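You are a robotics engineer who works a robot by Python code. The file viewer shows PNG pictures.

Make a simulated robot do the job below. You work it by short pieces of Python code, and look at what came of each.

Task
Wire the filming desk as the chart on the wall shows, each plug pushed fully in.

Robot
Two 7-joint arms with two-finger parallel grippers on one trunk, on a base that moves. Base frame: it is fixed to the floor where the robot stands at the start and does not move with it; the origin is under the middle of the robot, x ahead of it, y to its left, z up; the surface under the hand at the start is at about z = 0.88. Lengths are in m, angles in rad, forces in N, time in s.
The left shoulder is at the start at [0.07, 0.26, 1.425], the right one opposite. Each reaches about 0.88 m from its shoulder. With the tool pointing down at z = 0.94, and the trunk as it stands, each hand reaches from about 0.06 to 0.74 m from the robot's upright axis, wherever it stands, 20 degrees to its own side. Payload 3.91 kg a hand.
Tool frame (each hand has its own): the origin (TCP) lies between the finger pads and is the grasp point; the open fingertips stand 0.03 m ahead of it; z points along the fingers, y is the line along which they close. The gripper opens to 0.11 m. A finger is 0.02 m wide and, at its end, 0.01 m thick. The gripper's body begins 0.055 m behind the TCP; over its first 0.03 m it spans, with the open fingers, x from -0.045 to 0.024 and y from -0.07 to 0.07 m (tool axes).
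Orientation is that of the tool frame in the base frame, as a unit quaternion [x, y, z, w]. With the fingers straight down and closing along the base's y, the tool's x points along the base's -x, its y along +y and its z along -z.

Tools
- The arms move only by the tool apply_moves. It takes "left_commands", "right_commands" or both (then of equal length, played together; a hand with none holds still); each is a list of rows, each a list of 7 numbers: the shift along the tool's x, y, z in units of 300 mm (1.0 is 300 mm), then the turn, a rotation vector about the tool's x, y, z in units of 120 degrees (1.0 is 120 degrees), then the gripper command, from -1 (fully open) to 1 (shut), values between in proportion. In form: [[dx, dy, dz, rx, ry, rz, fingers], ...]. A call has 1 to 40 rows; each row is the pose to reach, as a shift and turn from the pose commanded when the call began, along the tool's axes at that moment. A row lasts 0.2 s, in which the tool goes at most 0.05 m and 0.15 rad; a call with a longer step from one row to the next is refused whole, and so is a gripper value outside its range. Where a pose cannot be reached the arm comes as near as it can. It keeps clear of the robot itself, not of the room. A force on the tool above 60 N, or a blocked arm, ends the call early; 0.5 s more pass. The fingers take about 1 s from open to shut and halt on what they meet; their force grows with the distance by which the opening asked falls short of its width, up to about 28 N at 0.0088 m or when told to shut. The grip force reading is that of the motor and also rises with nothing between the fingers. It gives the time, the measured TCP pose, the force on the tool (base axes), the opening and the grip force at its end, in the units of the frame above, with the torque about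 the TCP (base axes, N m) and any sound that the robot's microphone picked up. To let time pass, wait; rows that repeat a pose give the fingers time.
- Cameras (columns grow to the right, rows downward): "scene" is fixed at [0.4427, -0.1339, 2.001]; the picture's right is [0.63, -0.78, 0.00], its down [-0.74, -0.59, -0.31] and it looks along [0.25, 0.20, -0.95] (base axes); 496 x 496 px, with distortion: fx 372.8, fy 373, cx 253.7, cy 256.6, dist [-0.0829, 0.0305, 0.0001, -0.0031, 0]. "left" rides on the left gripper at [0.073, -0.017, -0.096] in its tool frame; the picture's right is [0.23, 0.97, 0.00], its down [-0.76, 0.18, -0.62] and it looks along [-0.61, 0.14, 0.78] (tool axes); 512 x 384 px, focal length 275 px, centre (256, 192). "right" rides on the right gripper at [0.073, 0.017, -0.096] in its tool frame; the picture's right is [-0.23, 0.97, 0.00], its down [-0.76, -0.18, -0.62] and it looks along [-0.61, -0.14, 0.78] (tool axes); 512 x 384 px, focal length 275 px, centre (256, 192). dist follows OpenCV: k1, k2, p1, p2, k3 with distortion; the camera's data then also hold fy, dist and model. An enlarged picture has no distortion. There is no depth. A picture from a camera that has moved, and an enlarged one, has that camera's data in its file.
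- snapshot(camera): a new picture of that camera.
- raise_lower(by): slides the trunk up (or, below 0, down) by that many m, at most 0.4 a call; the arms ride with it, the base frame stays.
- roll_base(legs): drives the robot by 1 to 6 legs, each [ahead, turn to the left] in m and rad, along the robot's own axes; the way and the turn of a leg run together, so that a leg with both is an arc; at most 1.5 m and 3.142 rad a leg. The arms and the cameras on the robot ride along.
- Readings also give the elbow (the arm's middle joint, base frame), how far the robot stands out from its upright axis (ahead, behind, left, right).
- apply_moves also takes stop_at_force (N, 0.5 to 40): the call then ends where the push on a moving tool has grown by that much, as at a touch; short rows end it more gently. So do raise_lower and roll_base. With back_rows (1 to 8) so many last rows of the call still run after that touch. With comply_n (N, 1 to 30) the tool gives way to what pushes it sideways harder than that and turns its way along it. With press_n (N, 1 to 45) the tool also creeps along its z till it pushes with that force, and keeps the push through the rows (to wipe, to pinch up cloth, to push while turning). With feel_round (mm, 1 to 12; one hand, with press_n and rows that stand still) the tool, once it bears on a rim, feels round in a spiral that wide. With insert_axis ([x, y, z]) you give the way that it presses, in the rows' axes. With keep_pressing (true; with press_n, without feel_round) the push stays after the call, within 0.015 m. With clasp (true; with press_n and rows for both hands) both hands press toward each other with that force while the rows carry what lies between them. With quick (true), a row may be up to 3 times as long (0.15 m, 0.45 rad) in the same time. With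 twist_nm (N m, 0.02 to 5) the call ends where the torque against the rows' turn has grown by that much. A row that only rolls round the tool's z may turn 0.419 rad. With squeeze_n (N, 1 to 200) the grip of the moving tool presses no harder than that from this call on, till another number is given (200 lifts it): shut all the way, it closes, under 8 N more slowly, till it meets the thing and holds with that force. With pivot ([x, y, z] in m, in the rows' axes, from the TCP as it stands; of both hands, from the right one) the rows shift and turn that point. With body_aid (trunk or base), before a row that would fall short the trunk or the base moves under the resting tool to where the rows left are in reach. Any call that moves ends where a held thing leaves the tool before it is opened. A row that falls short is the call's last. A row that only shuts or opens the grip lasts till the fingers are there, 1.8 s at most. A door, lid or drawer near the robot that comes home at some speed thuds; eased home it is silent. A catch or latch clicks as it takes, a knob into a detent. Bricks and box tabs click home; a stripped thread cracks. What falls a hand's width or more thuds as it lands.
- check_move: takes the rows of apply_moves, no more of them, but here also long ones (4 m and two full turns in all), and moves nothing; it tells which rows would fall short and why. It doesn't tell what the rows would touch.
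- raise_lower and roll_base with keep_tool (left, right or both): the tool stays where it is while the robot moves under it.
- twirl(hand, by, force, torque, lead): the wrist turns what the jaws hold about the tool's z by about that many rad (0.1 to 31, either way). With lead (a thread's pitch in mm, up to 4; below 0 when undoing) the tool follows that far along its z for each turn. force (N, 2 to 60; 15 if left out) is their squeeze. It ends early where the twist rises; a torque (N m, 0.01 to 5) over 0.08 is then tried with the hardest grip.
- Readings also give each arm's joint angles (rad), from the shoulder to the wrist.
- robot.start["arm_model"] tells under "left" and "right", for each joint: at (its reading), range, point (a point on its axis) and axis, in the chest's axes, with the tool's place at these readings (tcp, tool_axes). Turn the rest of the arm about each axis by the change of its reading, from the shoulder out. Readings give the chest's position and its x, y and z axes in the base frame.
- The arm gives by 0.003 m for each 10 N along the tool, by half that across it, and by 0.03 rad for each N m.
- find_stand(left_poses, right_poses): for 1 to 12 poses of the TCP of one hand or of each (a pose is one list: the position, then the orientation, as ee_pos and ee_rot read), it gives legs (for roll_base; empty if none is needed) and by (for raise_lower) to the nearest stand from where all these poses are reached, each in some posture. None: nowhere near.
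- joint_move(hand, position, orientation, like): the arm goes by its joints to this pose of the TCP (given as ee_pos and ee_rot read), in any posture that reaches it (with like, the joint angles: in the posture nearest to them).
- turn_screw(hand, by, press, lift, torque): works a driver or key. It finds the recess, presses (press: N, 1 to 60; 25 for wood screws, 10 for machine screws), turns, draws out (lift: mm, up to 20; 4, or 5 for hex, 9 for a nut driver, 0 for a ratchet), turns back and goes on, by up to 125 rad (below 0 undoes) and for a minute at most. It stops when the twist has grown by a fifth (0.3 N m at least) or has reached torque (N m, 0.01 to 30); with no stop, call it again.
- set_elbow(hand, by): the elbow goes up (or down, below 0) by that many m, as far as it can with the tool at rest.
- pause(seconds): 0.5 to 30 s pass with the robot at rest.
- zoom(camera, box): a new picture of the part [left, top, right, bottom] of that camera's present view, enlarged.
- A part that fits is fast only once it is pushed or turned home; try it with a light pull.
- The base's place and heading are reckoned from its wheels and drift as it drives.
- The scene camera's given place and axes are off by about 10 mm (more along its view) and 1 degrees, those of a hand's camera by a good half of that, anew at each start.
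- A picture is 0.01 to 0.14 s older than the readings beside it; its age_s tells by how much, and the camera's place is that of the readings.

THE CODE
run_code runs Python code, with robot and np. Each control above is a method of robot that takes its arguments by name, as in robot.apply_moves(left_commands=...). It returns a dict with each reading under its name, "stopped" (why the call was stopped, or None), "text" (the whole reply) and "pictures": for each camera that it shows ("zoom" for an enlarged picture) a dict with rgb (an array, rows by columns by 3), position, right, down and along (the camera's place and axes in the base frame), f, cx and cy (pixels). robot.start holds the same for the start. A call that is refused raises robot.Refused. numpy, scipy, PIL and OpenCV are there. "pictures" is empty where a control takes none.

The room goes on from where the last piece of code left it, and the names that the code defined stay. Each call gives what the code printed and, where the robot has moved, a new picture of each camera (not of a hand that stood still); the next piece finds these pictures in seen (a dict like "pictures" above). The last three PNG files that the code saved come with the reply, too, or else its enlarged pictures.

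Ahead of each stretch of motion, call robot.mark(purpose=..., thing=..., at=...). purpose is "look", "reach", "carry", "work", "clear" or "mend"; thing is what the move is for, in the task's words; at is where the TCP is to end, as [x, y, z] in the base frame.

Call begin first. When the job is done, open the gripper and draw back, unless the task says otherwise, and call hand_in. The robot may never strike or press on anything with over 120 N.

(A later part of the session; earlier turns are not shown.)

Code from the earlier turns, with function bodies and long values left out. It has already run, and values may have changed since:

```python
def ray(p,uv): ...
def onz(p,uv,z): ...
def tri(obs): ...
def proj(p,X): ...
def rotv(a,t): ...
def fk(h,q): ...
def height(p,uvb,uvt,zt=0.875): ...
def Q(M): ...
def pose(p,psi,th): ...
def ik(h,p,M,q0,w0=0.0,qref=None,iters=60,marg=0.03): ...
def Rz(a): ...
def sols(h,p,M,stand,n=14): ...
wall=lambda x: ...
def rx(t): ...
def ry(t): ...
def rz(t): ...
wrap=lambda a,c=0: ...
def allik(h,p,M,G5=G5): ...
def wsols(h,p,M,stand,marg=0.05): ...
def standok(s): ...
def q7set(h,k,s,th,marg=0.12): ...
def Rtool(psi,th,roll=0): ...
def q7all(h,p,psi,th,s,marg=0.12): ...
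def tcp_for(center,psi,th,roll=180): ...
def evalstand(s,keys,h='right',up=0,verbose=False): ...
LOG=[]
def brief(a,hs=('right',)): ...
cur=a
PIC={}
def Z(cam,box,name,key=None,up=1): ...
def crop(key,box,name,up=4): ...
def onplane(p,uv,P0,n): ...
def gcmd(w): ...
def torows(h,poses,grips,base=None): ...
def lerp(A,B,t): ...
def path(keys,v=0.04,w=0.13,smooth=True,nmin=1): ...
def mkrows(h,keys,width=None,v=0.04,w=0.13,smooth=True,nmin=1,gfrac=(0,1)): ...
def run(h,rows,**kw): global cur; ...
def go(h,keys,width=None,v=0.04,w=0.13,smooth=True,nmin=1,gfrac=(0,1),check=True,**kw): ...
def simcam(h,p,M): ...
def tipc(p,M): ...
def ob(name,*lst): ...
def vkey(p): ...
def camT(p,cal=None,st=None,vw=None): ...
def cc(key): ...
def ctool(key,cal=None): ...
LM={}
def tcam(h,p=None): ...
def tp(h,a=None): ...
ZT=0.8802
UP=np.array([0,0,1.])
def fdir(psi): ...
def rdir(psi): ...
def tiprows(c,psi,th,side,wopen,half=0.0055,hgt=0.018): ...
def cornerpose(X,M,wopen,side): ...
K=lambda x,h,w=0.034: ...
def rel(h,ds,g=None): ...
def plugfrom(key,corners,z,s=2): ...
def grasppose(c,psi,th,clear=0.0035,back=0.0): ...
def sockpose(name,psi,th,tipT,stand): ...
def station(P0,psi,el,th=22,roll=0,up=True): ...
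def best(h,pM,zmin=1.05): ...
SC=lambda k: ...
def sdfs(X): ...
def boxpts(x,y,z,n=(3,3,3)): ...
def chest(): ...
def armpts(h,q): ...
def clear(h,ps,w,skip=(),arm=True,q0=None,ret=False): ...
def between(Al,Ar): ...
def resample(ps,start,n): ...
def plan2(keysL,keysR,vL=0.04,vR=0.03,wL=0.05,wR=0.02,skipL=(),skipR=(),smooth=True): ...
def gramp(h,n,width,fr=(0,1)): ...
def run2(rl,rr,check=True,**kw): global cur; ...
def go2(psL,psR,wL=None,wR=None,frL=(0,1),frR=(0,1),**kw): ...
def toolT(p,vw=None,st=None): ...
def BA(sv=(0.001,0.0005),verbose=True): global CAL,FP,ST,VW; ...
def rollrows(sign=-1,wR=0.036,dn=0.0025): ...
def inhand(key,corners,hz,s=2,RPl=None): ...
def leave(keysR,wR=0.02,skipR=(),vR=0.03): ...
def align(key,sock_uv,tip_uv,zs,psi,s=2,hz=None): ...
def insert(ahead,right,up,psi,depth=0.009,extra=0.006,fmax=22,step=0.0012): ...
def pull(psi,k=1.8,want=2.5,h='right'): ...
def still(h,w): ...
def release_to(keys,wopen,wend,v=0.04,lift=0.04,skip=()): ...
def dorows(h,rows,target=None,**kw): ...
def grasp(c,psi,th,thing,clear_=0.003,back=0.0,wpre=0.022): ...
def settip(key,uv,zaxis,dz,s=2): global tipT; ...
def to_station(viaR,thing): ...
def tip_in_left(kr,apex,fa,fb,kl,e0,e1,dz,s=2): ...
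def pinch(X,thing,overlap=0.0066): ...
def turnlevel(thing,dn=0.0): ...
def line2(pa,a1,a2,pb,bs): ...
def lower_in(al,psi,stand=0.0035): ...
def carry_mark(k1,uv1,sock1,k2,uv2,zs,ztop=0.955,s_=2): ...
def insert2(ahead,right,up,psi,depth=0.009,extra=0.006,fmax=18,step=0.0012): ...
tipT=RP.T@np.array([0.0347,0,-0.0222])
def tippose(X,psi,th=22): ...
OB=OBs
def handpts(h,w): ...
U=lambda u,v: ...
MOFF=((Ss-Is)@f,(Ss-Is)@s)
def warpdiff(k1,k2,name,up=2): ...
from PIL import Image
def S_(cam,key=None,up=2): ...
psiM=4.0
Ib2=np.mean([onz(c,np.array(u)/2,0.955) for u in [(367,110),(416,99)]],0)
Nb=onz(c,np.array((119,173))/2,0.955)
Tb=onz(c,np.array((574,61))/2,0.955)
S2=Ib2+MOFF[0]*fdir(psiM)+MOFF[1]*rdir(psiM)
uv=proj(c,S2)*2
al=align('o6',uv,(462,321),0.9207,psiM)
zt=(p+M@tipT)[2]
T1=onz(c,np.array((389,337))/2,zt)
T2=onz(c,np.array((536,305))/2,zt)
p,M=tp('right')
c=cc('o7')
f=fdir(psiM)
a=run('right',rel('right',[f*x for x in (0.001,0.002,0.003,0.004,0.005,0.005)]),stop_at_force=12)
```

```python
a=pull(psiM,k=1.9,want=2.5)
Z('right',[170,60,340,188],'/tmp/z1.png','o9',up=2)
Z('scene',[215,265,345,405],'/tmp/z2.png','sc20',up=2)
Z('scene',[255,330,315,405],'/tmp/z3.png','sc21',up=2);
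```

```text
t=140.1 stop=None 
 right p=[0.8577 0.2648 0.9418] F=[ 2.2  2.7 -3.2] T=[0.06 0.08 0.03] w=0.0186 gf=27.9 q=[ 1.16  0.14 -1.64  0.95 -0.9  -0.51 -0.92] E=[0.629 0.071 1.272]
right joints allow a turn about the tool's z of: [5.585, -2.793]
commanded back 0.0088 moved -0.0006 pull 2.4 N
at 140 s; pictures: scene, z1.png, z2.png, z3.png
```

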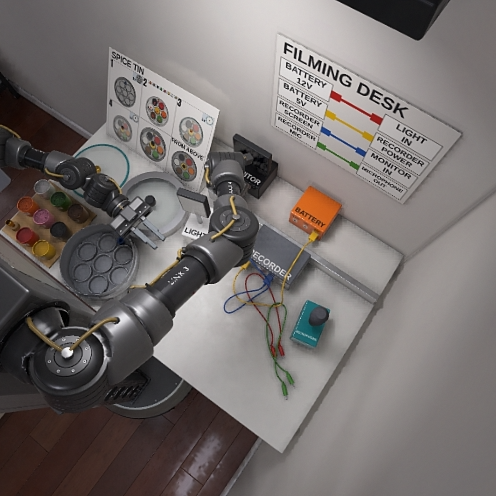

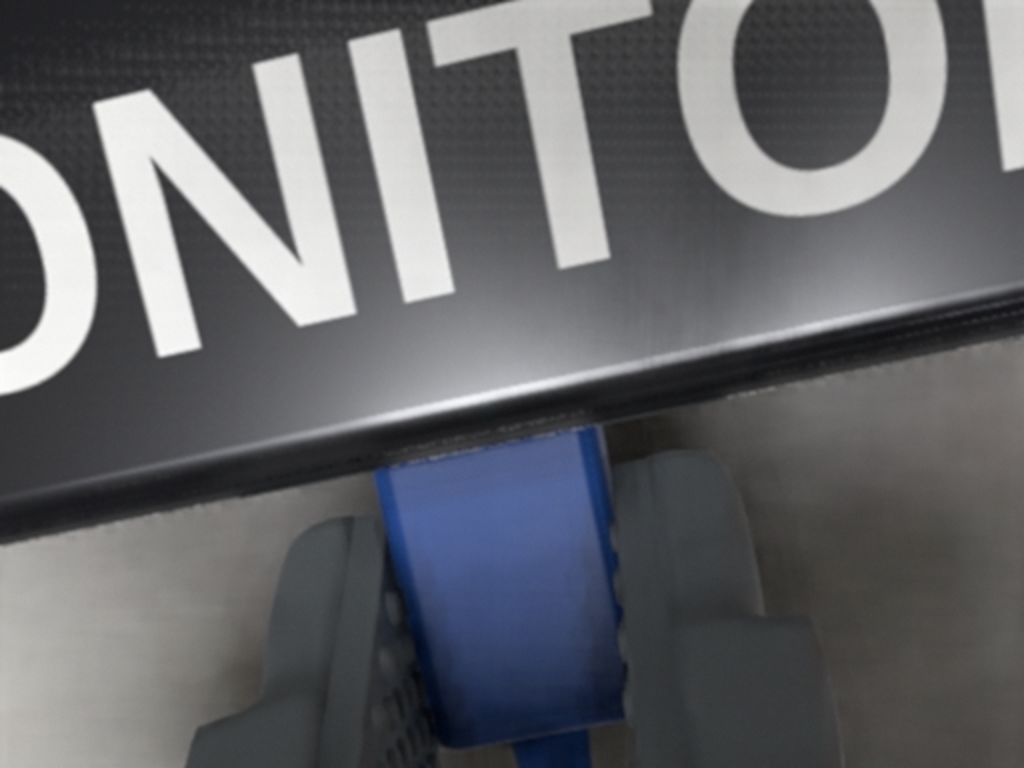

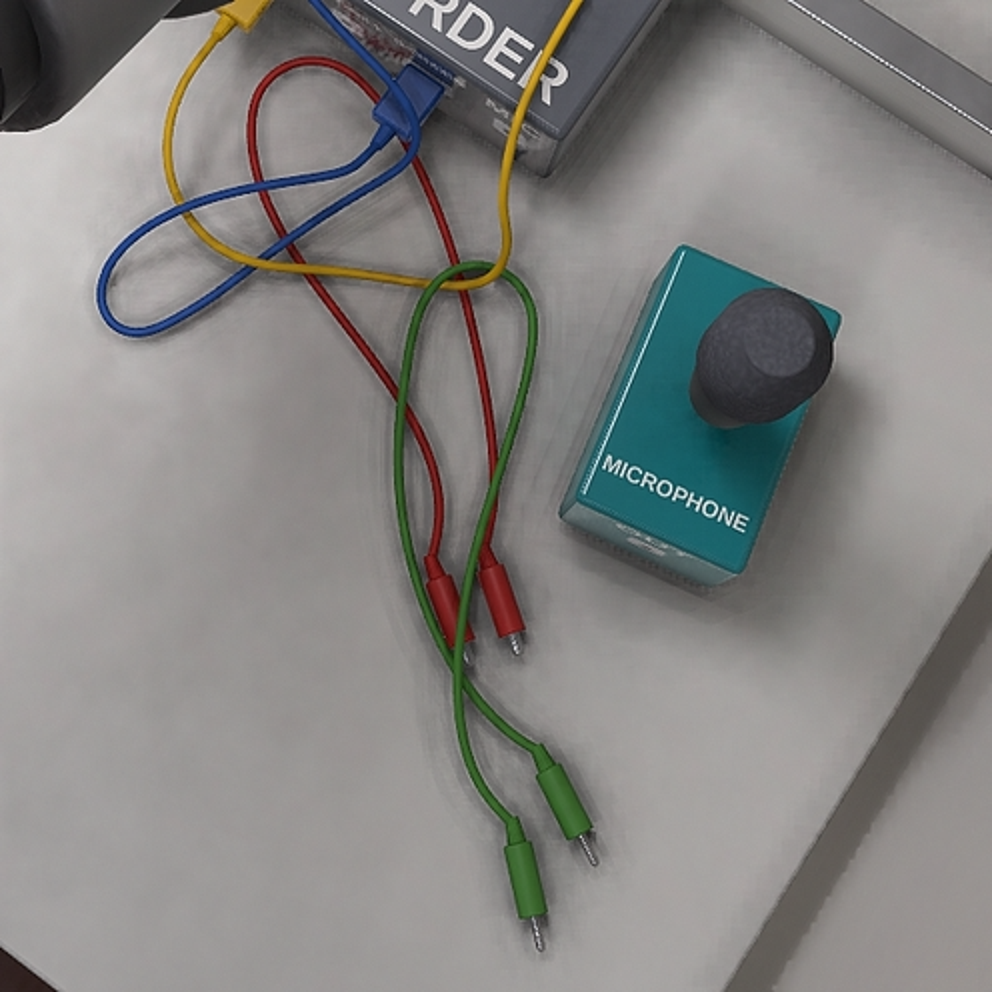

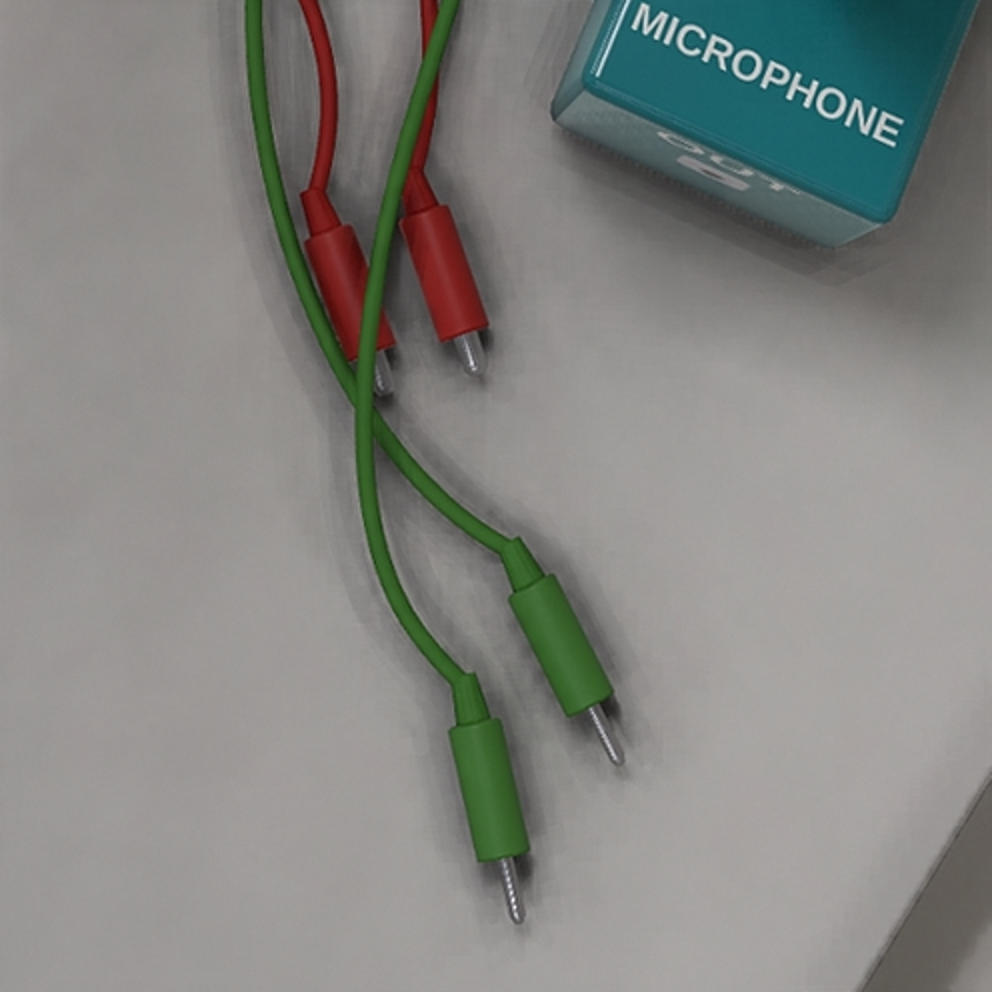

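```python
c=cc('sc21')
PL={}
for k,(re,fr,ti) in dict(g1=((532,587),(591,706),(620,764)),g2=((474,724),(503,856),(518,923)),r1=((425,214),(463,333),(474,375)),r2=((329,232),(370,352),(385,396))).items():
    a_,b_,t_=[onz(c,np.array(u)/2,ZT+0.006) for u in(re,fr,ti)];d=t_-a_
    PL[k]=((a_+b_)/2,np.degrees(np.arctan2(d[1],d[0])));print(k,PL[k],'body',np.linalg.norm(b_-a_),'tip',np.linalg.norm(t_-b_),'wall gap',PL[k][0][1]-wall(PL[k][0][0]))
c=cc('sc20')
def pl(uvs,z):
    X=np.array([onz(c,np.array(u)/2,z) for u in uvs]);return X,np.linalg.norm(np.diff(X,axis=0),axis=1).sum()
Gc,Lg=pl([(540,748),(490,715),(450,660),(415,580),(398,470),(405,370),(430,290),(475,264),(520,290),(533,330),(515,420),(480,530),(462,620),(458,700),(470,770),(512,820)],ZT+0.008)
Rc,Lr=pl([(488,550),(492,470),(480,380),(460,280),(425,185),(380,100),(320,62),(270,75),(252,130),(268,210),(310,285),(380,370),(430,450),(440,510),(432,555)],ZT+0.003)
print(Lg,Lr);print(Gc.round(3));print(Rc.round(3))
print(np.linalg.norm(LM['12V']-LM['LIGHT']),np.linalg.norm(LM['MIC']-LM['OUT']))
print('mic corners',[onz(c,np.array(u)/2,0.955).round(4) for u in [(581,500),(747,573),(842,314),(682,245)]])
print(cur['right_joint angles'],robot.start['arm_model']['right'])
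```

```text
g1 (array([ 0.5036, -0.2175,  0.8862]), np.float64(-115.07423870076722)) body 0.027362401420305046 tip 0.013222227687408626 wall gap 0.10926508550413086
g2 (array([ 0.4703, -0.2228,  0.8862]), np.float64(-129.5326525228387)) body 0.027335947528165403 tip 0.013726805854102643 wall gap 0.10613191075664052
r1 (array([ 0.5502, -0.1498,  0.8862]), np.float64(-125.13745416389844)) body 0.02683833162398632 tip 0.009238931229972235 wall gap 0.17385374781301138
r2 (array([ 0.534 , -0.1359,  0.8862]), np.float64(-122.81702116852743)) body 0.027229395921312814 tip 0.009883877335812032 wall gap 0.18889950365630837
0.47780003849026803 0.48343582697679005
[[ 0.514 -0.197  0.888]
 [ 0.511 -0.174  0.888]
 [ 0.518 -0.148  0.888]
 [ 0.534 -0.117  0.888]
 [ 0.565 -0.084  0.888]
 [ 0.6   -0.061  0.888]
 [ 0.633 -0.048  0.888]
 [ 0.654 -0.056  0.888]
 [ 0.657 -0.078  0.888]
 [ 0.647 -0.093  0.888]
 [ 0.612 -0.11   0.888]
 [ 0.567 -0.126  0.888]
 [ 0.534 -0.142  0.888]
 [ 0.508 -0.16   0.888]
 [ 0.489 -0.18   0.888]
 [ 0.485 -0.205  0.888]]
[[ 0.563 -0.133  0.883]
 [ 0.59  -0.115  0.883]
 [ 0.617 -0.088  0.883]
 [ 0.646 -0.055  0.883]
 [ 0.669 -0.018  0.883]
 [ 0.687  0.02   0.883]
 [ 0.684  0.052  0.883]
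 [ 0.665  0.065  0.883]
 [ 0.641  0.056  0.883]
 [ 0.618  0.028  0.883]
 [ 0.604 -0.007  0.883]
 [ 0.594 -0.052  0.883]
 [ 0.581 -0.089  0.883]
 [ 0.564 -0.108  0.883]
 [ 0.547 -0.116  0.883]]
0.3141092451272934 0.1780210210699119
mic corners [array([ 0.5936, -0.1492,  0.955 ]), array([ 0.6115, -0.2161,  0.955 ]), array([ 0.7172, -0.187 ,  0.955 ]), array([ 0.6997, -0.1206,  0.955 ])]
[1.157, 0.145, -1.642, 0.949, -0.897, -0.51, -0.922] {'at': [2.0656, 0.037, -2.43159, 2.30453, -0.63024, -0.08692, -2.71852], 'range': [[-1.15192, 2.96706], [-0.40143, 2.56563], [-2.56563, 2.56563], [0.03491, 2.51327], [-1.46608, 1.46608], [-2.00713, 2.00713], [-3.00197, 3.00197]], 'point': [[0.0697, -0.1879, 0.0001], [0.0697, -0.2603, 0.0001], [0.1695, -0.2645, 0.0539], [0.4143, -0.254, 0.1593], [0.3716, -0.1233, -0.0302], [0.3654, -0.1261, -0.1074], [0.3654, -0.1261, -0.1624]], 'axis': [[0.0, -1.0, -0.0001], [0.475, 0.0001, -0.88], [0.8794, -0.037, 0.4747], [-0.285, 0.7578, 0.587], [0.9085, 0.4088, -0.0867], [-0.4103, 0.9119, -0.0002], [0.0001, -0.0001, -1.0]], 'slides': [False, False, False, False, False, False, False], 'tcp': [0.3655, -0.1261, -0.2974], 'tool_axes': [[-1.0, 0.0003, -0.0001], [0.0003, 1.0, -0.0001], [0.0001, -0.0001, -1.0]]}
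at 140 s; pictures: none, as the robot has not moved
```

```python
Z('left',[290,0,450,120],'/tmp/z1.png','l20',up=2)
Z('scene',[245,250,305,310],'/tmp/z2.png','sc22',up=2);
```

```text
at 140 s; pictures: z1.png, z2.png
```

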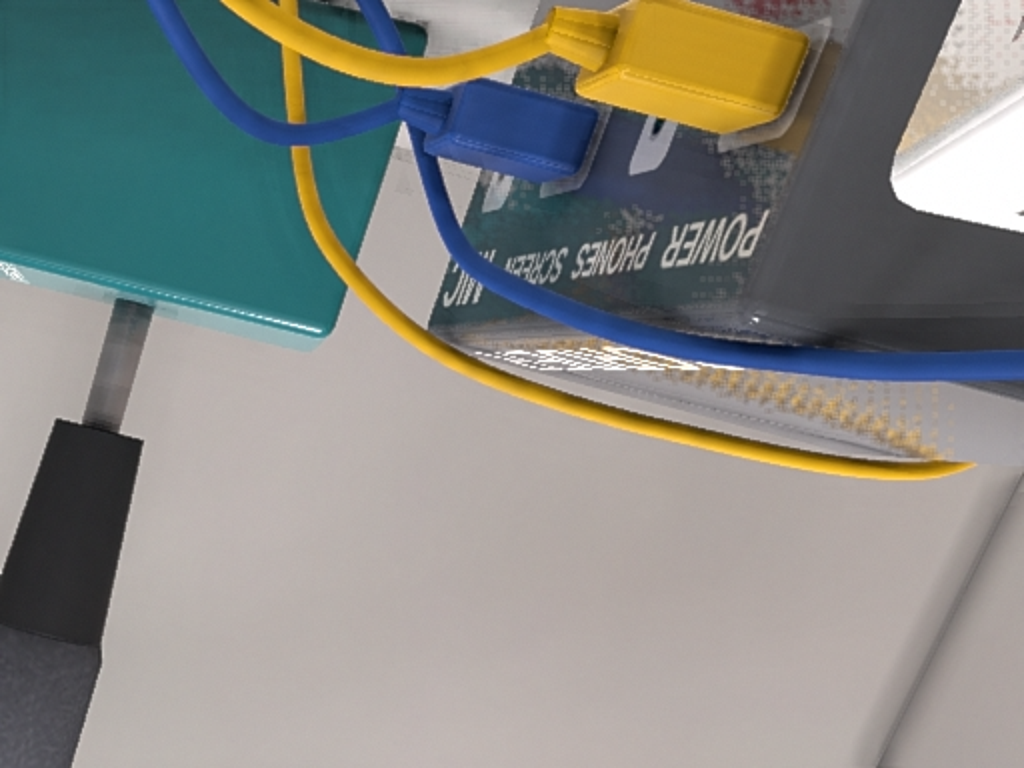

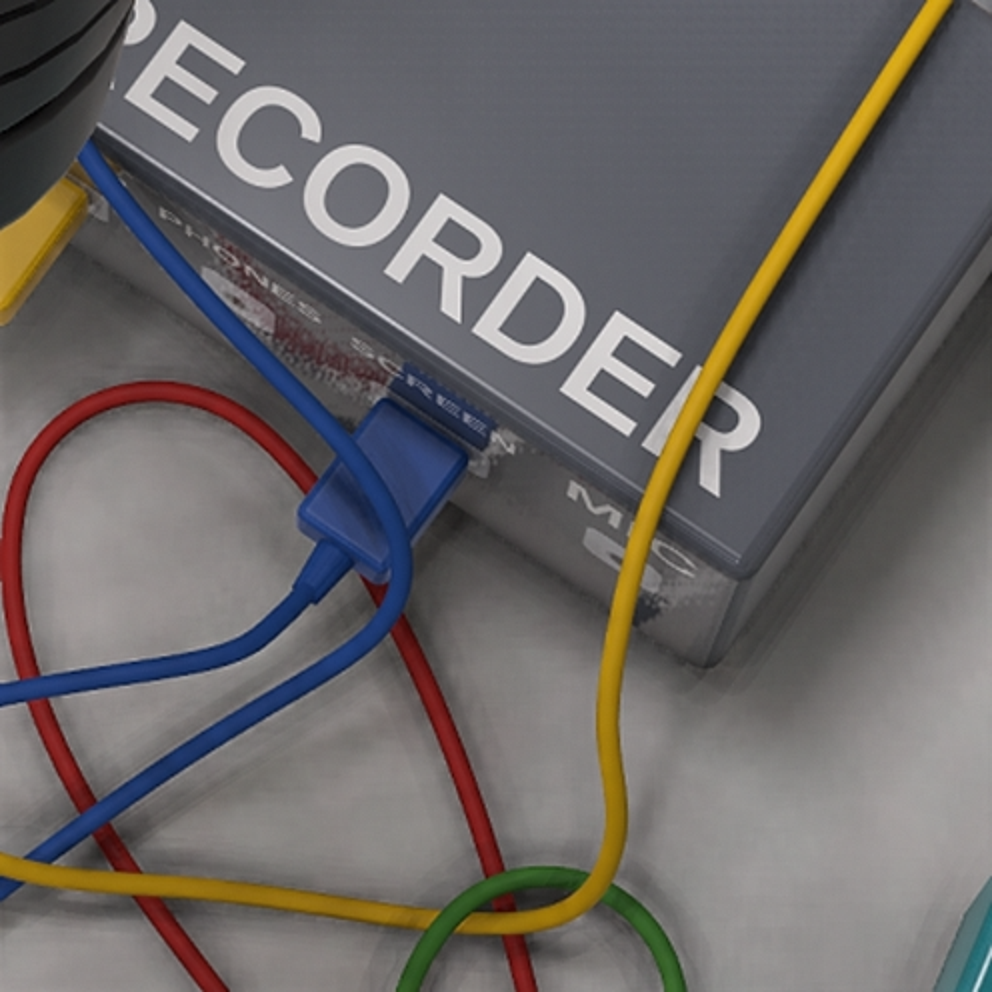

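```python
def dens(uvs,n=20):
    uvs=np.array(uvs,float);return np.concatenate([np.linspace(a,b,n,endpoint=False) for a,b in zip(uvs[:-1],uvs[1:])]+[uvs[-1:]])
def curve3(k1,u1,k2,u2):
    c1,c2=cc(k1),cc(k2);D=dens(u2);out=[]
    for u in u1:
        best=min(((np.sum(tri([(c1,np.array(u)/2),(c2,v/2)])[1]),i) for i,v in enumerate(D)))
        X=tri([(c1,np.array(u)/2),(c2,D[best[1]]/2)])[0];out.append(X);print(u,X.round(4),'res %.4f'%best[0],D[best[1]].round())
    return np.array(out)
Y=curve3('l20',[(290,10),(294,100),(305,190),(340,265),(400,325),(470,368),(560,400),(700,438)],'sc22',[(935,0),(830,180),(735,335),(670,460),(635,560),(610,690),(612,770),(617,830),(600,890),(560,915),(490,924)])
print('MIC',tri([(cc('l20'),np.array((497,190))/2),(cc('sc22'),np.array((622,558))/2)]))
```

```text
(290, 10) [ 0.6498 -0.0648  0.8992] res 0.0001 [568. 910.]
(294, 100) [ 0.6572 -0.0662  0.9152] res 0.0001 [607. 866.]
(305, 190) [ 0.6645 -0.0604  0.9325] res 0.0002 [614. 794.]
(340, 265) [ 0.6751 -0.05    0.9464] res 0.0001 [610. 694.]
(400, 325) [ 0.6905 -0.0418  0.9556] res 0.0005 [630. 586.]
(470, 368) [ 0.7081 -0.0352  0.9611] res 0.0004 [665. 475.]
(560, 400) [ 0.7291 -0.0308  0.9629] res 0.0003 [719. 366.]
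(700, 438) [ 0.7627 -0.0265  0.9636] res 0.0002 [816. 203.]
MIC (array([ 0.7002, -0.0356,  0.9263]), array([0.0002, 0.0002]))
at 140 s; pictures: none, as the robot has not moved
```

```python
LM['MIC']=np.array([0.702,-0.0375,0.9207])
OB['mon']=('b',0.939,0.267,0.055,0.063,4,0.88,0.955);OB['screen']=('b',0.939,0.265,0.01,0.063,4,0.982,1.07)
th=15;cg,pg=PL['g2']
G=grasppose(cg,pg,th,clear=0.0005);Pre=(G[0]+UP*0.033,G[1])
p,M=tp('right')
keys=[(np.array([0.825,0.235,1.02]),Rtool(0,18,180)),(np.array([0.78,0.13,1.04]),Rtool(-15,15,180)),(np.array([0.60,0.0,1.05]),Rtool(-65,15,180)),(np.array([0.49,-0.17,1.0]),Rtool(-120,15,180)),Pre]
up1=(p+np.array([-0.004,0,0.045]),M)
ps=[(p,M)]+path([(p,M),up1]+keys)
Ar,q=clear('right',ps,0.028,ret=True);between(still('left',0.02),Ar);print(len(ps))
_,q=clear('right',path([Pre,G]),0.02,q0=q,ret=True)
tT=Rtool(0,th,180).T@np.array([0.03*np.sin(np.radians(th))+0.027,0,-0.03*np.cos(np.radians(th))+0.003])
K=[sockpose('MIC',3.5,th,tT,s) for s in(0.03,-0.013)]
ps2=path([G,(G[0]+UP*0.07,G[1]),(np.array([0.54,-0.10,1.0]),Rtool(-50,th,180)),(K[0][0]+UP*0.03-fdir(3.5)*0.02,K[0][1]),K[0],K[1]])
_,q=clear('right',ps2,0.012,q0=q,ret=True);print(len(ps2))
```

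```text
right clear mm: wall -25(r22,p173) mon 5(r0,p7) screen 18(r0,p164) head 25(r1,p168) table 30(r0,p31) | ikerr 0.0001 q [ 1.23  1.33 -2.12  1.86 -0.99 -0.39  1.26] E [ 0.408 -0.28   1.375]
left clear mm: tin 37(r0,p164) lid 52(r0,p164) head 70(r0,p73) table 92(r0,p164) light 94(r0,p55) | ikerr 0.0000 q [ 0.69  0.53 -1.45  1.84 -0.31  0.16  0.66] E [0.46  0.773 1.167]
between arms mm [145. 146. 152. 155. 159. 171. 178. 173. 169. 169. 173. 181. 193. 209. 230. 254. 278. 300. 316. 333. 351. 373. 397. 410.]
24
right clear mm: wall -21(r0,p173) table 0(r1,p1) mic 50(r1,p57) caps 58(r1,p179) stem 93(r1,p56) | ikerr 0.0000 q [ 1.15  1.27 -2.14  1.77 -0.88 -0.39  1.23] E [ 0.423 -0.27   1.357]
right clear mm: wall -29(r2,p173) rec 5(r22,p7) table 20(r0,p1) caps 29(r16,p164) mic 47(r10,p7) | ikerr 0.0000 q [ 1.28  0.99 -2.03  1.8  -0.69 -0.48 -0.91] E [ 0.519 -0.211  1.348]
23
at 140 s; pictures: none, as the robot has not moved
```

```python
def nullscan(h,pose,q0,step=0.12,n=16,show=True):
    C,B=chest();p,M=pose;pl_,Ml=B.T@(p-C),B.T@M
    q,e,_=ik(h,pl_,Ml,q0);out=[]
    for sg in(1,-1):
        qq=q.copy();prev=None;lst=[]
        for i in range(n):
            t,Rr,pts,axs=fk(h,qq);J=np.r_[np.cross(axs,t-pts).T,axs.T];v=np.linalg.svd(J)[2][-1]
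            if prev is None:
                v=v*np.sign((np.cross(axs[:3],pts[3]-pts[:3]).T@v[:3])[2])*sg
            elif v@prev<0:v=-v
            prev=v;q2,e,_=ik(h,pl_,Ml,qq+step*v)
            if e>1e-3 or np.linalg.norm(q2-qq)<0.02:break
            qq=q2;lst.append(qq.copy())
        out=lst[::-1]+[q] if sg==1 else out+lst
    res=[]
    for qq in out:
        X,r,W=armpts(h,qq);d={k:(v-r).min() for k,v in sdfs(X).items()};k=min(d,key=d.get);res.append((qq,W[3],k,d[k]))
        if show:print(qq.round(2),'E',W[3].round(3),k,round(d[k]*1000))
    return res
_=nullscan('right',G,np.array([1.15,1.27,-2.14,1.77,-0.88,-0.39,1.23]),step=0.25,n=10)
print()
_=nullscan('right',keys[1],np.array(cur['right_joint angles']),step=0.25,n=10)
```

```text
[ 1.4   1.19 -2.53  1.79 -0.73 -0.34  1.31] E [ 0.456 -0.259  1.376] wall -7
[ 1.28  1.24 -2.33  1.78 -0.81 -0.36  1.27] E [ 0.438 -0.266  1.366] wall -13
[ 1.15  1.27 -2.14  1.77 -0.88 -0.39  1.23] E [ 0.423 -0.271  1.357] wall -16
[ 1.01  1.29 -1.95  1.77 -0.94 -0.41  1.2 ] E [ 0.411 -0.273  1.349] wall -19
[ 0.86  1.3  -1.75  1.76 -0.99 -0.43  1.18] E [ 0.4   -0.275  1.341] wall -20
[ 0.72  1.31 -1.56  1.76 -1.04 -0.45  1.16] E [ 0.39  -0.276  1.332] wall -20
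[ 0.57  1.31 -1.36  1.75 -1.08 -0.47  1.13] E [ 0.38  -0.277  1.324] wall -20
[ 0.43  1.29 -1.17  1.74 -1.13 -0.49  1.11] E [ 0.37  -0.276  1.315] wall -19
[ 0.29  1.27 -0.98  1.74 -1.19 -0.52  1.09] E [ 0.36  -0.275  1.304] wall -17
[ 0.15  1.24 -0.78  1.73 -1.25 -0.55  1.06] E [ 0.348 -0.273  1.291] wall -14
[ 0.04  1.2  -0.59  1.71 -1.33 -0.59  1.03] E [ 0.336 -0.268  1.276] wall -9
[-0.06  1.13 -0.4   1.7  -1.42 -0.65  0.99] E [ 0.323 -0.261  1.257] wall 0
[-0.07  1.12 -0.36  1.7  -1.44 -0.66  0.98] E [ 0.32  -0.259  1.253] wall 2

[ 1.78  0.27 -2.54  1.69 -0.68 -0.15  0.12] E [0.654 0.014 1.481] head 133
[ 1.77  0.29 -2.51  1.68 -0.71 -0.16  0.11] E [0.654 0.009 1.477] head 134
[ 1.7   0.36 -2.34  1.67 -0.85 -0.21  0.04] E [ 0.651 -0.015  1.454] head 135
[ 1.62  0.42 -2.18  1.65 -0.98 -0.26 -0.03] E [ 0.647 -0.034  1.43 ] head 137
[ 1.54  0.47 -2.01  1.63 -1.1  -0.32 -0.09] E [ 0.641 -0.049  1.403] head 139
[ 1.44  0.5  -1.83  1.61 -1.22 -0.39 -0.15] E [ 0.635 -0.058  1.376] head 140
[ 1.34  0.52 -1.65  1.59 -1.33 -0.46 -0.2 ] E [ 0.627 -0.064  1.349] head 142
[ 1.25  0.52 -1.47  1.57 -1.44 -0.54 -0.25] E [ 0.619 -0.065  1.322] head 144
at 140 s; pictures: none, as the robot has not moved
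```

```python
_chest=chest
def withbase(x,y,hd,z=1.428):
    global chest
    chest=lambda:(np.array([x,y,z]),Rz(np.radians(hd)))
def tipTof(th,L): return Rtool(0,th,180).T@np.array([0.03*np.sin(np.radians(th))+L,0,-0.03*np.cos(np.radians(th))+0.002])
LM['12V']=np.array([0.8885,0.0565,0.9207])
T={'g2':grasppose(PL['g2'][0],PL['g2'][1],15,clear=0.0005),'MIC':sockpose('MIC',3.5,15,tipTof(15,.027),0),'g1':grasppose(PL['g1'][0],PL['g1'][1],24,clear=0.0005),'OUT':sockpose('OUT',15,24,tipTof(24,.027),0),'r1':grasppose(PL['r1'][0],PL['r1'][1],8,clear=0.0005),'12V':sockpose('12V',3.7,8,tipTof(8,.023),-0.01),'r2':grasppose(PL['r2'][0],PL['r2'][1],22,clear=0.0005),'LIGHT':sockpose('LIGHT',19,22,tipTof(22,.023),0)}
def armclear(h,q):
    X,r,W=armpts(h,q);d={k:(v-r).min() for k,v in sdfs(X).items()};k=min(d,key=d.get);return k,d[k],W[3]
def scan(x,y,hd,z=1.428):
    withbase(x,y,hd,z);C,B=chest();q=np.array(cur['right_joint angles']);prev=keys[1];s=''
    for k,P_ in T.items():
        for p_,M_ in path([prev,P_]): q,e,_=ik('right',B.T@(p_-C),B.T@M_,q,iters=25,marg=0.02)
        prev=P_;o,d,E=armclear('right',q);s+=' %s:%s%.0f%s'%(k,o[0],1000*d,'!' if e>1e-3 else '')
    print((x,y,hd,z),s)
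for hd in(40,25,3.5,-15,-25,-35,-45,-60):scan(0.194,0.3305,hd)
scan(0.12,0.326,3.5);scan(0.194,0.3305,3.5,1.3);scan(0.194,0.3305,3.5,1.2)
chest=_chest
```

```text
(0.194, 0.3305, 40, 1.428)  g2:c58 MIC:c58 g1:c17 OUT:w23 r1:c24 12V:b95 r2:c36 LIGHT:h37!
(0.194, 0.3305, 25, 1.428)  g2:w28 MIC:w42 g1:c14 OUT:w23 r1:c20 12V:b93 r2:c32 LIGHT:h50
(0.194, 0.3305, 3.5, 1.428)  g2:w-19 MIC:w27 g1:w5 OUT:w-37 r1:w3 12V:b106 r2:c33 LIGHT:h69
(0.194, 0.3305, -15, 1.428)  g2:w0 MIC:w59 g1:c16 OUT:w-33 r1:c21 12V:h125! r2:c37 LIGHT:h88
(0.194, 0.3305, -25, 1.428)  g2:w28 MIC:c73 g1:c21 OUT:w-14 r1:c23 12V:h122! r2:h90! LIGHT:h98
(0.194, 0.3305, -35, 1.428)  g2:w71 MIC:c36 g1:w105 OUT:w19 r1:c64 12V:c81! r2:c117 LIGHT:t124
(0.194, 0.3305, -45, 1.428)  g2:w101 MIC:c51 g1:c113 OUT:w21 r1:c88 12V:c50! r2:c109 LIGHT:h139
(0.194, 0.3305, -60, 1.428)  g2:w115 MIC:c109! g1:c116! OUT:w44! r1:c119! 12V:c129! r2:c119! LIGHT:t154!
(0.12, 0.326, 3.5, 1.428)  g2:w1 MIC:w57 g1:c17 OUT:w-27 r1:c22 12V:h114! r2:c35 LIGHT:h85
(0.194, 0.3305, 3.5, 1.3)  g2:w-37 MIC:w13 g1:w-15 OUT:w-38 r1:w-17 12V:b113 r2:w25 LIGHT:h84
(0.194, 0.3305, 3.5, 1.2)  g2:w-32! MIC:w20 g1:w-10! OUT:w-35 r1:w-0 12V:c140! r2:w33 LIGHT:h135!
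at 140 s; pictures: none, as the robot has not moved
```

```python
Z('scene',[0,230,260,490],'/tmp/z1.png','sc23',up=2)
c=cc('sc23');s=cc('s_scene')
for u in[(310,712),(565,903),(130,560),(60,510)]:print(onz(s,np.array(u)/2,ZT))
im=Image.open('/tmp/z1.png').convert('RGB');from PIL import ImageDraw
d=ImageDraw.Draw(im)
for z,col in((0.0,'red'),(0.3,'orange'),(0.88,'cyan')):
    u=proj(c,[0.194,0.3305,z])*2;d.ellipse([u[0]-5,u[1]-5,u[0]+5,u[1]+5],outline=col,width=2)
    r=0.284 if z<0.5 else 0.1
    pts=[tuple(proj(c,[0.194+r*np.cos(t),0.3305+r*np.sin(t),z])*2) for t in np.linspace(0,2*np.pi,60)];d.line(pts,fill=col,width=1)
im.save('/tmp/z2.png')
print(robot.start['text'][:1500])
```

```text
[0.3114 0.1251 0.8802]
[ 0.3398 -0.3173  0.8802]
[0.3014 0.4964 0.8802]
[0.2857 0.645  0.8802]
clock: 0.0
left_ee_pos: [0.5851, 0.2402, 1.1624]
left_ee_rot: [0.0, 1.0, 0.0, 0.0]
left_contact_force: [-0.2, -0.1, -0.9]
left_torque: [-0.01, 0.02, 0.01]
left_width: 0.1097
left_finger_force: 0.0
left_joint angles: [1.663, 0.475, -1.737, 1.436, -1.459, 0.098, 2.531]
left_elbow: [0.4202, 0.4037, 1.4486]
right_ee_pos: [0.3658, -0.1255, 1.1281]
right_ee_rot: [0.0, 1.0, 0.0, 0.0]
right_contact_force: [-0.6, 0.7, 0.6]
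right_torque: [0.03, 0.01, -0.03]
right_width: 0.1098
right_finger_force: 0.0
right_joint angles: [2.065, 0.037, -2.431, 2.304, -0.63, -0.087, -2.719]
right_elbow: [0.4148, -0.2525, 1.5814]
trunk travel left (down, up): [-0.935, 0.005]
robot x, y, heading: [-0.0016, 0.0007, -0.001]
stands out: [0.639, 0.284, 0.482, 0.335]
chest position: [0.0008, -0.0004, 1.4253]
chest axes: [[1.0, 0.0, -0.0002], [0.0, 1.0, -0.0001], [0.0002, 0.0001, 1.0]]
at 140 s; pictures: z1.png, z2.png
```

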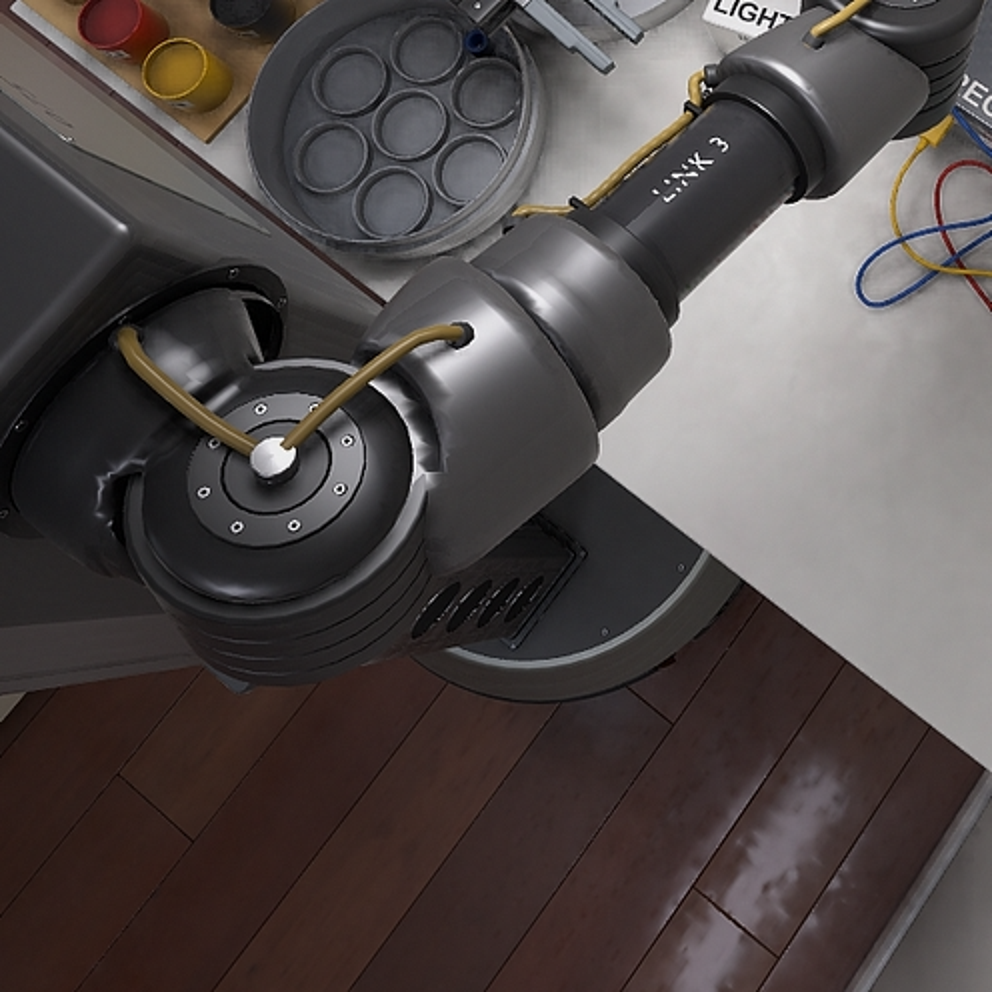

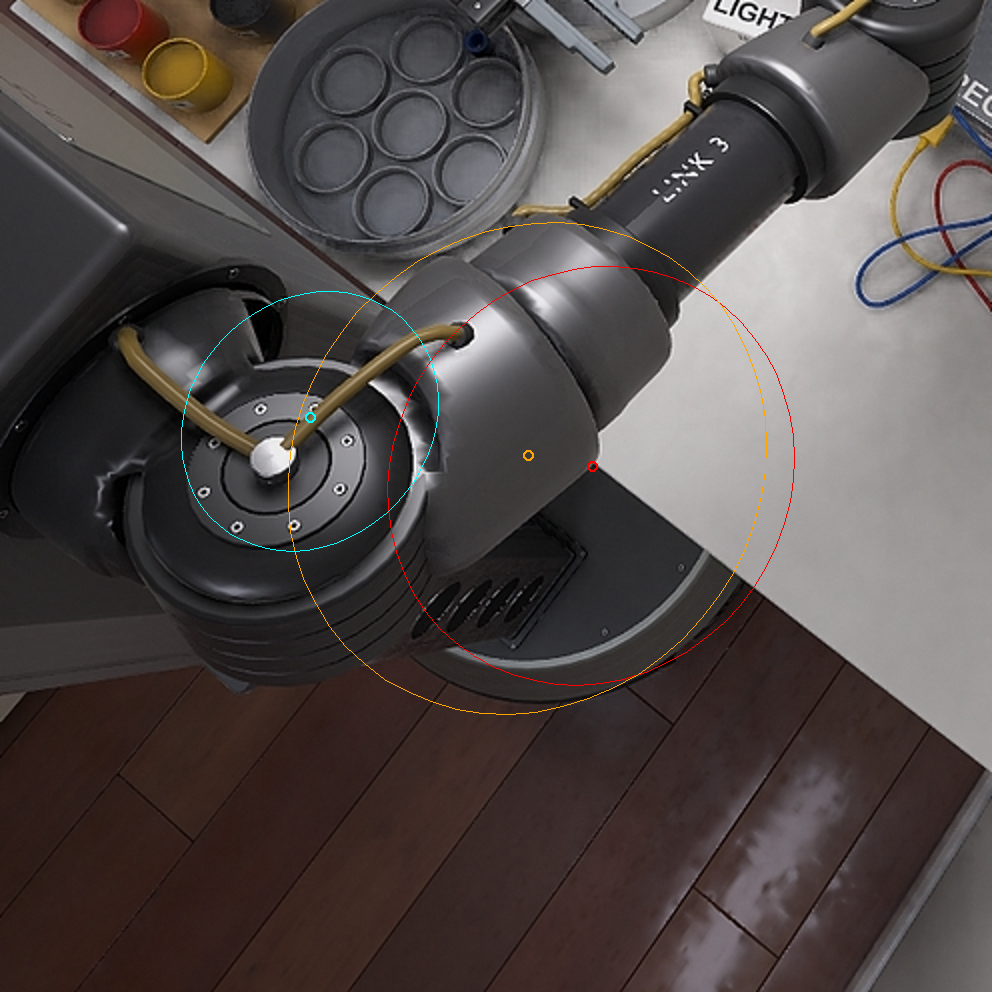

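```python
c=cc('sc23');C,B=chest()
for z in(0.15,0.2,0.25,0.3):
    print(z,[ (B.T@(onz(c,np.array(u)/2,z)-C))[:2].round(3) for u in[(585,553),(513,648),(540,515)]],'rim',[np.linalg.norm((onz(c,np.array(u)/2,z)-C)[:2]).round(3) for u in[(707,552),(640,628),(520,668),(450,650)]])
for z in(0.8,0.88,1.0,1.2):
    print(z,[ (B.T@(onz(c,np.array(u)/2,z)-C))[:2].round(3) for u in[(0,120),(150,200),(380,310),(0,690),(200,660),(0,625)]])
print([ (l['robot x, y, heading'],l['clock']) for i,l in enumerate(LOG) if i==0 or np.abs(np.array(l['robot x, y, heading'])-LOG[i-1]['robot x, y, heading']).max()>0.01])
```

```text
0.15 [array([-0.074, -0.096]), array([-0.213, -0.095]), array([-0.072, -0.019])] rim [np.float64(0.223), np.float64(0.234), np.float64(0.254), np.float64(0.261)]
0.2 [array([-0.066, -0.106]), array([-0.201, -0.105]), array([-0.064, -0.031])] rim [np.float64(0.23), np.float64(0.237), np.float64(0.248), np.float64(0.25)]
0.25 [array([-0.058, -0.116]), array([-0.189, -0.115]), array([-0.056, -0.043])] rim [np.float64(0.237), np.float64(0.24), np.float64(0.243), np.float64(0.24)]
0.3 [array([-0.05 , -0.126]), array([-0.177, -0.125]), array([-0.048, -0.055])] rim [np.float64(0.244), np.float64(0.243), np.float64(0.238), np.float64(0.23)]
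0.8 [array([0.013, 0.444]), array([0.038, 0.28 ]), array([0.082, 0.048]), array([-0.318,  0.088]), array([-0.21 , -0.026]), array([-0.284,  0.125])]
0.88 [array([0.027, 0.382]), array([0.05, 0.23]), array([0.091, 0.013]), array([-0.281,  0.051]), array([-0.181, -0.055]), array([-0.25 ,  0.085])]
1.0 [array([0.048, 0.291]), array([0.068, 0.155]), array([ 0.105, -0.039]), array([-0.227, -0.005]), array([-0.138, -0.1  ]), array([-0.199,  0.025])]
1.2 [array([0.083, 0.137]), array([0.099, 0.029]), array([ 0.129, -0.125]), array([-0.136, -0.098]), array([-0.065, -0.174]), array([-0.114, -0.074])]
[([0.1943, 0.3305, 0.061], 7.8)]
at 140 s; pictures: none, as the robot has not moved
```

```python
BX,BY=0.1943,0.3305
def simturn(h,pose,q,hd0,hd1,w,keep,z=1.428,n=12):
    global chest
    worst={};allp=[]
    for hd in np.linspace(hd0,hd1,n):
        withbase(BX,BY,hd,z);C,B=chest();Rr=np.eye(3) if keep else Rz(np.radians(hd-hd0));c0=np.array([BX,BY,0])
        p_,M_=c0+Rr@(pose[0]-c0),Rr@pose[1]
        q,e,_=ik(h,B.T@(p_-C),B.T@M_,q,iters=25,marg=0.02);A,r=handpts(h,w);X2,r2,W=armpts(h,q);X=np.r_[A@M_.T+p_,X2];rr=np.r_[r,r2];allp.append((X,rr))
        for k,d in sdfs(X).items():worst[k]=min(worst.get(k,9),(d-rr).min())
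    print(h,'keep' if keep else 'ride',{k:round(1000*v) for k,v in sorted(worst.items(),key=lambda kv:kv[1])[:4]},'e %.4f'%e,q.round(2),'E',W[3].round(3),'p',p_.round(3))
    chest=_chest
    return allp,q,(p_,M_)
def holdpose(X,psi,th):
    M=Rtool(psi,th,180);return (np.array(X,float)+UP*0.0096*np.sin(np.radians(th))-0.03*M[:,2],M)
for HD in(-38,-44):
    print('--- heading',HD)
    Al,ql,_=simturn('left',tp('left'),np.array(cur['left_joint angles']),3.5,HD,0.02,True)
    for z in(1.428,1.33):
        withbase(BX,BY,HD,z)
        HM=holdpose(np.array([0.657,-0.167,0.955])+0.036*fdir(15)-0.012*rdir(15),-70,52)
        HL=holdpose(np.array([0.69,0.268,0.955])+0.036*fdir(19)-0.015*rdir(19),-70,52)
        pl_,Ml=tp('left')
        for roll in(90,-90):
            mid=(np.array([0.58,0.16,1.13]),Rtool(-80,70,roll))
            _,q1=clear('left',path([(pl_,Ml),mid,(HM[0]+UP*0.04,HM[1]),HM]),0.0,q0=ql,ret=True,skip=('mic',))
        chest=_chest
```

```text
--- heading -38
left keep {'tin': 37, 'lid': 52, 'head': 70, 'table': 92} e 0.0000 [ 0.06  1.15 -1.35  2.21  0.46  0.11  0.46] E [0.628 0.744 1.246] p [0.555 0.306 1.051]
left clear mm: head 1(r17,p178) caps 5(r24,p35) stem 18(r25,p35) rec 24(r25,p57) tin 42(r0,p164) | ikerr 0.0000 q [ 1.    0.09 -1.62  1.1  -0.16 -0.56 -1.74] E [0.663 0.299 1.222]
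left clear mm: caps 5(r26,p35) head 14(r18,p178) stem 18(r27,p35) rec 24(r27,p57) tin 41(r0,p164) | ikerr 0.0001 q [ 0.44 -0.29 -0.28  1.1  -0.08 -0.72  2.98] E [0.48  0.289 1.115]
left clear mm: caps 5(r24,p35) head 9(r10,p164) stem 18(r25,p35) rec 24(r25,p57) tin 42(r0,p164) | ikerr 0.0367 q [ 1.34  0.12 -1.87  1.36 -0.35 -0.62 -1.24] E [0.709 0.28  1.236]
left clear mm: tin -28(r20,p173) head -5(r17,p178) caps 5(r26,p35) stem 18(r27,p35) rec 24(r27,p57) | ikerr 0.0363 q [ 0.45 -0.38 -0.22  1.37 -0.01 -1.02  2.85] E [0.46  0.268 1.028]
--- heading -44
left keep {'tin': 37, 'lid': 52, 'head': 70, 'table': 92} e 0.0000 [-0.07  1.19 -1.36  2.22  0.63  0.15  0.41] E [0.658 0.717 1.26 ] p [0.555 0.306 1.051]
left clear mm: head -3(r17,p178) caps 5(r24,p35) stem 18(r25,p35) rec 24(r25,p57) tin 42(r0,p164) | ikerr 0.0000 q [ 0.96  0.24 -1.56  1.24 -0.13 -0.64 -1.75] E [0.689 0.299 1.214]
left clear mm: caps 5(r26,p35) head 10(r18,p178) stem 18(r27,p35) rec 24(r27,p57) tin 41(r0,p164) | ikerr 0.0001 q [ 0.38 -0.23 -0.2   1.25 -0.08 -0.78  2.98] E [0.478 0.289 1.098]
left clear mm: caps 5(r24,p35) head 9(r10,p164) stem 18(r25,p35) rec 24(r25,p57) tin 42(r0,p164) | ikerr 0.0544 q [ 1.31  0.28 -1.82  1.49 -0.36 -0.72 -1.25] E [0.735 0.275 1.228]
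left clear mm: tin -34(r21,p173) head -15(r17,p178) caps 5(r26,p35) stem 18(r27,p35) table 21(r21,p173) | ikerr 0.0540 q [ 0.4  -0.32 -0.15  1.5   0.   -1.07  2.84] E [0.459 0.263 1.013]
at 140 s; pictures: none, as the robot has not moved
```

```python
HD=-40;p,M=tp('right');th=15
up1=(p+np.array([-0.003,0,0.05]),M)
for P1 in([0.735,0.13,1.05],[0.72,0.12,1.06]):
    keys=[(np.array([0.83,0.215,1.03]),Rtool(-10,15,180)),(np.array([0.79,0.14,1.05]),Rtool(-45,15,180)),(np.array(P1),Rtool(-86,15,180))]
    ps=[(p,M)]+path([(p,M),up1]+keys)
    Ar,q=clear('right',ps,0.028,ret=True);between(still('left',0.02),Ar)
    Ar,q,pe=simturn('right',keys[-1],q,3.5,HD,0.024,False)
    Al,ql,_=simturn('left',tp('left'),np.array(cur['left_joint angles']),3.5,HD,0.02,True);between(Al,Ar)
    withbase(BX,BY,HD)
    _,q=clear('right',path([pe,Pre,G]),0.02,q0=q,ret=True)
    ps2=path([G,(G[0]+UP*0.07,G[1]),(np.array([0.54,-0.10,1.0]),Rtool(-50,th,180)),(K[0][0]+UP*0.03-fdir(3.5)*0.02,K[0][1]),K[0],K[1]])
    _,q=clear('right',ps2,0.012,q0=q,ret=True)
    chest=_chest;print()
```

```text
right clear mm: mon 5(r0,p7) screen 18(r0,p164) head 25(r1,p168) table 30(r0,p31) rail 32(r0,p44) | ikerr 0.0001 q [ 1.51  0.35 -1.92  1.56 -1.45 -0.15  1.23] E [ 0.653 -0.003  1.394]
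left clear mm: tin 37(r0,p164) lid 52(r0,p164) head 70(r0,p73) table 92(r0,p164) light 94(r0,p55) | ikerr 0.0000 q [ 0.69  0.53 -1.45  1.84 -0.31  0.16  0.66] E [0.46  0.773 1.167]
between arms mm [145. 146. 155. 170. 175. 179. 185. 193. 194. 189. 178. 167. 157. 149. 142. 138.]
right ride {'caps': 25, 'head': 35, 'wall': 38, 'rec': 63} e 0.0000 [ 1.51  0.34 -1.92  1.54 -1.44 -0.14  1.22] E [ 0.296 -0.225  1.394] p [ 0.448 -0.187  1.05 ]
left keep {'tin': 37, 'lid': 52, 'head': 70, 'table': 92} e 0.0000 [ 0.02  1.16 -1.35  2.21  0.52  0.12  0.44] E [0.638 0.736 1.251] p [0.555 0.306 1.051]
between arms mm [138. 155. 175. 198. 222. 246. 271. 297. 320. 344. 367. 390.]
right clear mm: table 0(r4,p1) wall 42(r0,p173) mic 50(r4,p57) caps 69(r4,p179) stem 93(r4,p56) | ikerr 0.0001 q [ 1.27  0.18 -2.05  0.97 -1.17 -0.14  0.88] E [ 0.327 -0.173  1.302]
right clear mm: rec 5(r22,p7) table 20(r0,p1) caps 29(r16,p164) mic 47(r10,p7) stem 61(r22,p109) | ikerr 0.0001 q [ 1.38 -0.2  -2.33  0.87 -0.64  0.15 -1.03] E [ 0.416 -0.066  1.337]

right clear mm: mon 5(r0,p7) screen 18(r0,p164) head 25(r1,p168) table 30(r0,p31) rail 32(r0,p44) | ikerr 0.0001 q [ 1.54  0.38 -1.94  1.66 -1.45 -0.14  1.29] E [ 0.651 -0.017  1.406]
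left clear mm: tin 37(r0,p164) lid 52(r0,p164) head 70(r0,p73) table 92(r0,p164) light 94(r0,p55) | ikerr 0.0000 q [ 0.69  0.53 -1.45  1.84 -0.31  0.16  0.66] E [0.46  0.773 1.167]
between arms mm [145. 146. 155. 170. 175. 179. 185. 193. 194. 189. 178. 167. 157. 149. 142. 139.]
right ride {'wall': 30, 'caps': 37, 'head': 44, 'rec': 73} e 0.0000 [ 1.54  0.38 -1.94  1.65 -1.44 -0.14  1.28] E [ 0.284 -0.233  1.406] p [ 0.431 -0.184  1.06 ]
left keep {'tin': 37, 'lid': 52, 'head': 70, 'table': 92} e 0.0000 [ 0.02  1.16 -1.35  2.21  0.52  0.12  0.44] E [0.638 0.736 1.251] p [0.555 0.306 1.051]
between arms mm [139. 157. 179. 202. 227. 252. 277. 301. 324. 347. 370. 393.]
right clear mm: table 0(r4,p1) wall 34(r0,p173) mic 50(r4,p57) caps 69(r4,p179) stem 93(r4,p56) | ikerr 0.0001 q [ 1.28  0.18 -2.07  0.98 -1.16 -0.12  0.89] E [ 0.328 -0.173  1.304]
right clear mm: rec 5(r22,p7) table 20(r0,p1) caps 29(r16,p164) mic 47(r10,p7) stem 61(r22,p109) | ikerr 0.0001 q [ 1.38 -0.21 -2.35  0.87 -0.63  0.16 -1.01] E [ 0.417 -0.065  1.339]
at 140 s; pictures: none, as the robot has not moved
```

```python
p,M=tp('right');up1=(p+np.array([-0.004,0,0.05]),M)
keys=[(np.array([0.83,0.215,1.035]),Rtool(-10,15,180)),(np.array([0.79,0.145,1.065]),Rtool(-45,15,180)),(np.array([0.735,0.135,1.07]),Rtool(-86,15,180))]
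ps=[(p,M),(p,M)]+path([(p,M),up1]+keys)
Ar,q=clear('right',ps,0.028,ret=True);_=simturn('right',keys[-1],q,3.5,HD,0.024,False)
n=len(ps);gs=[gcmd(0.028)]*5+[gcmd(0.028-0.006*(i+1)/(n-5)) for i in range(n-5)]
robot.mark(purpose="clear",thing="blue plug in MONITOR IN",at=keys[-1][0].tolist())
a=dorows('right',torows('right',ps,gs),keys[-1])
```

```text
right clear mm: mon 5(r0,p7) screen 18(r0,p164) head 25(r2,p168) table 30(r0,p31) rail 32(r0,p44) | ikerr 0.0001 q [ 1.56  0.34 -1.94  1.59 -1.45 -0.1   1.26] E [0.655 0.    1.414]
right ride {'caps': 33, 'head': 34, 'wall': 39, 'stem': 82} e 0.0000 [ 1.56  0.33 -1.94  1.58 -1.44 -0.1   1.25] E [ 0.3   -0.223  1.414] p [ 0.452 -0.184  1.07 ]
t=145.2 stop=None 
 right p=[0.7346 0.1342 1.0701] F=[-1.  -0.2  0.2] T=[0.03 0.04 0.03] w=0.0219 gf=0.1 q=[ 1.62  0.31 -2.07  1.61 -1.34 -0.05  1.29] E=[0.657 0.011 1.435]
right joints allow a turn about the tool's z of: [1.745, -4.363]
 err mm [-0.9544 -1.1004  0.1418] rot [-0.0032 -0.0039 -0.0016]
at 145 s; pictures: scene, right
```

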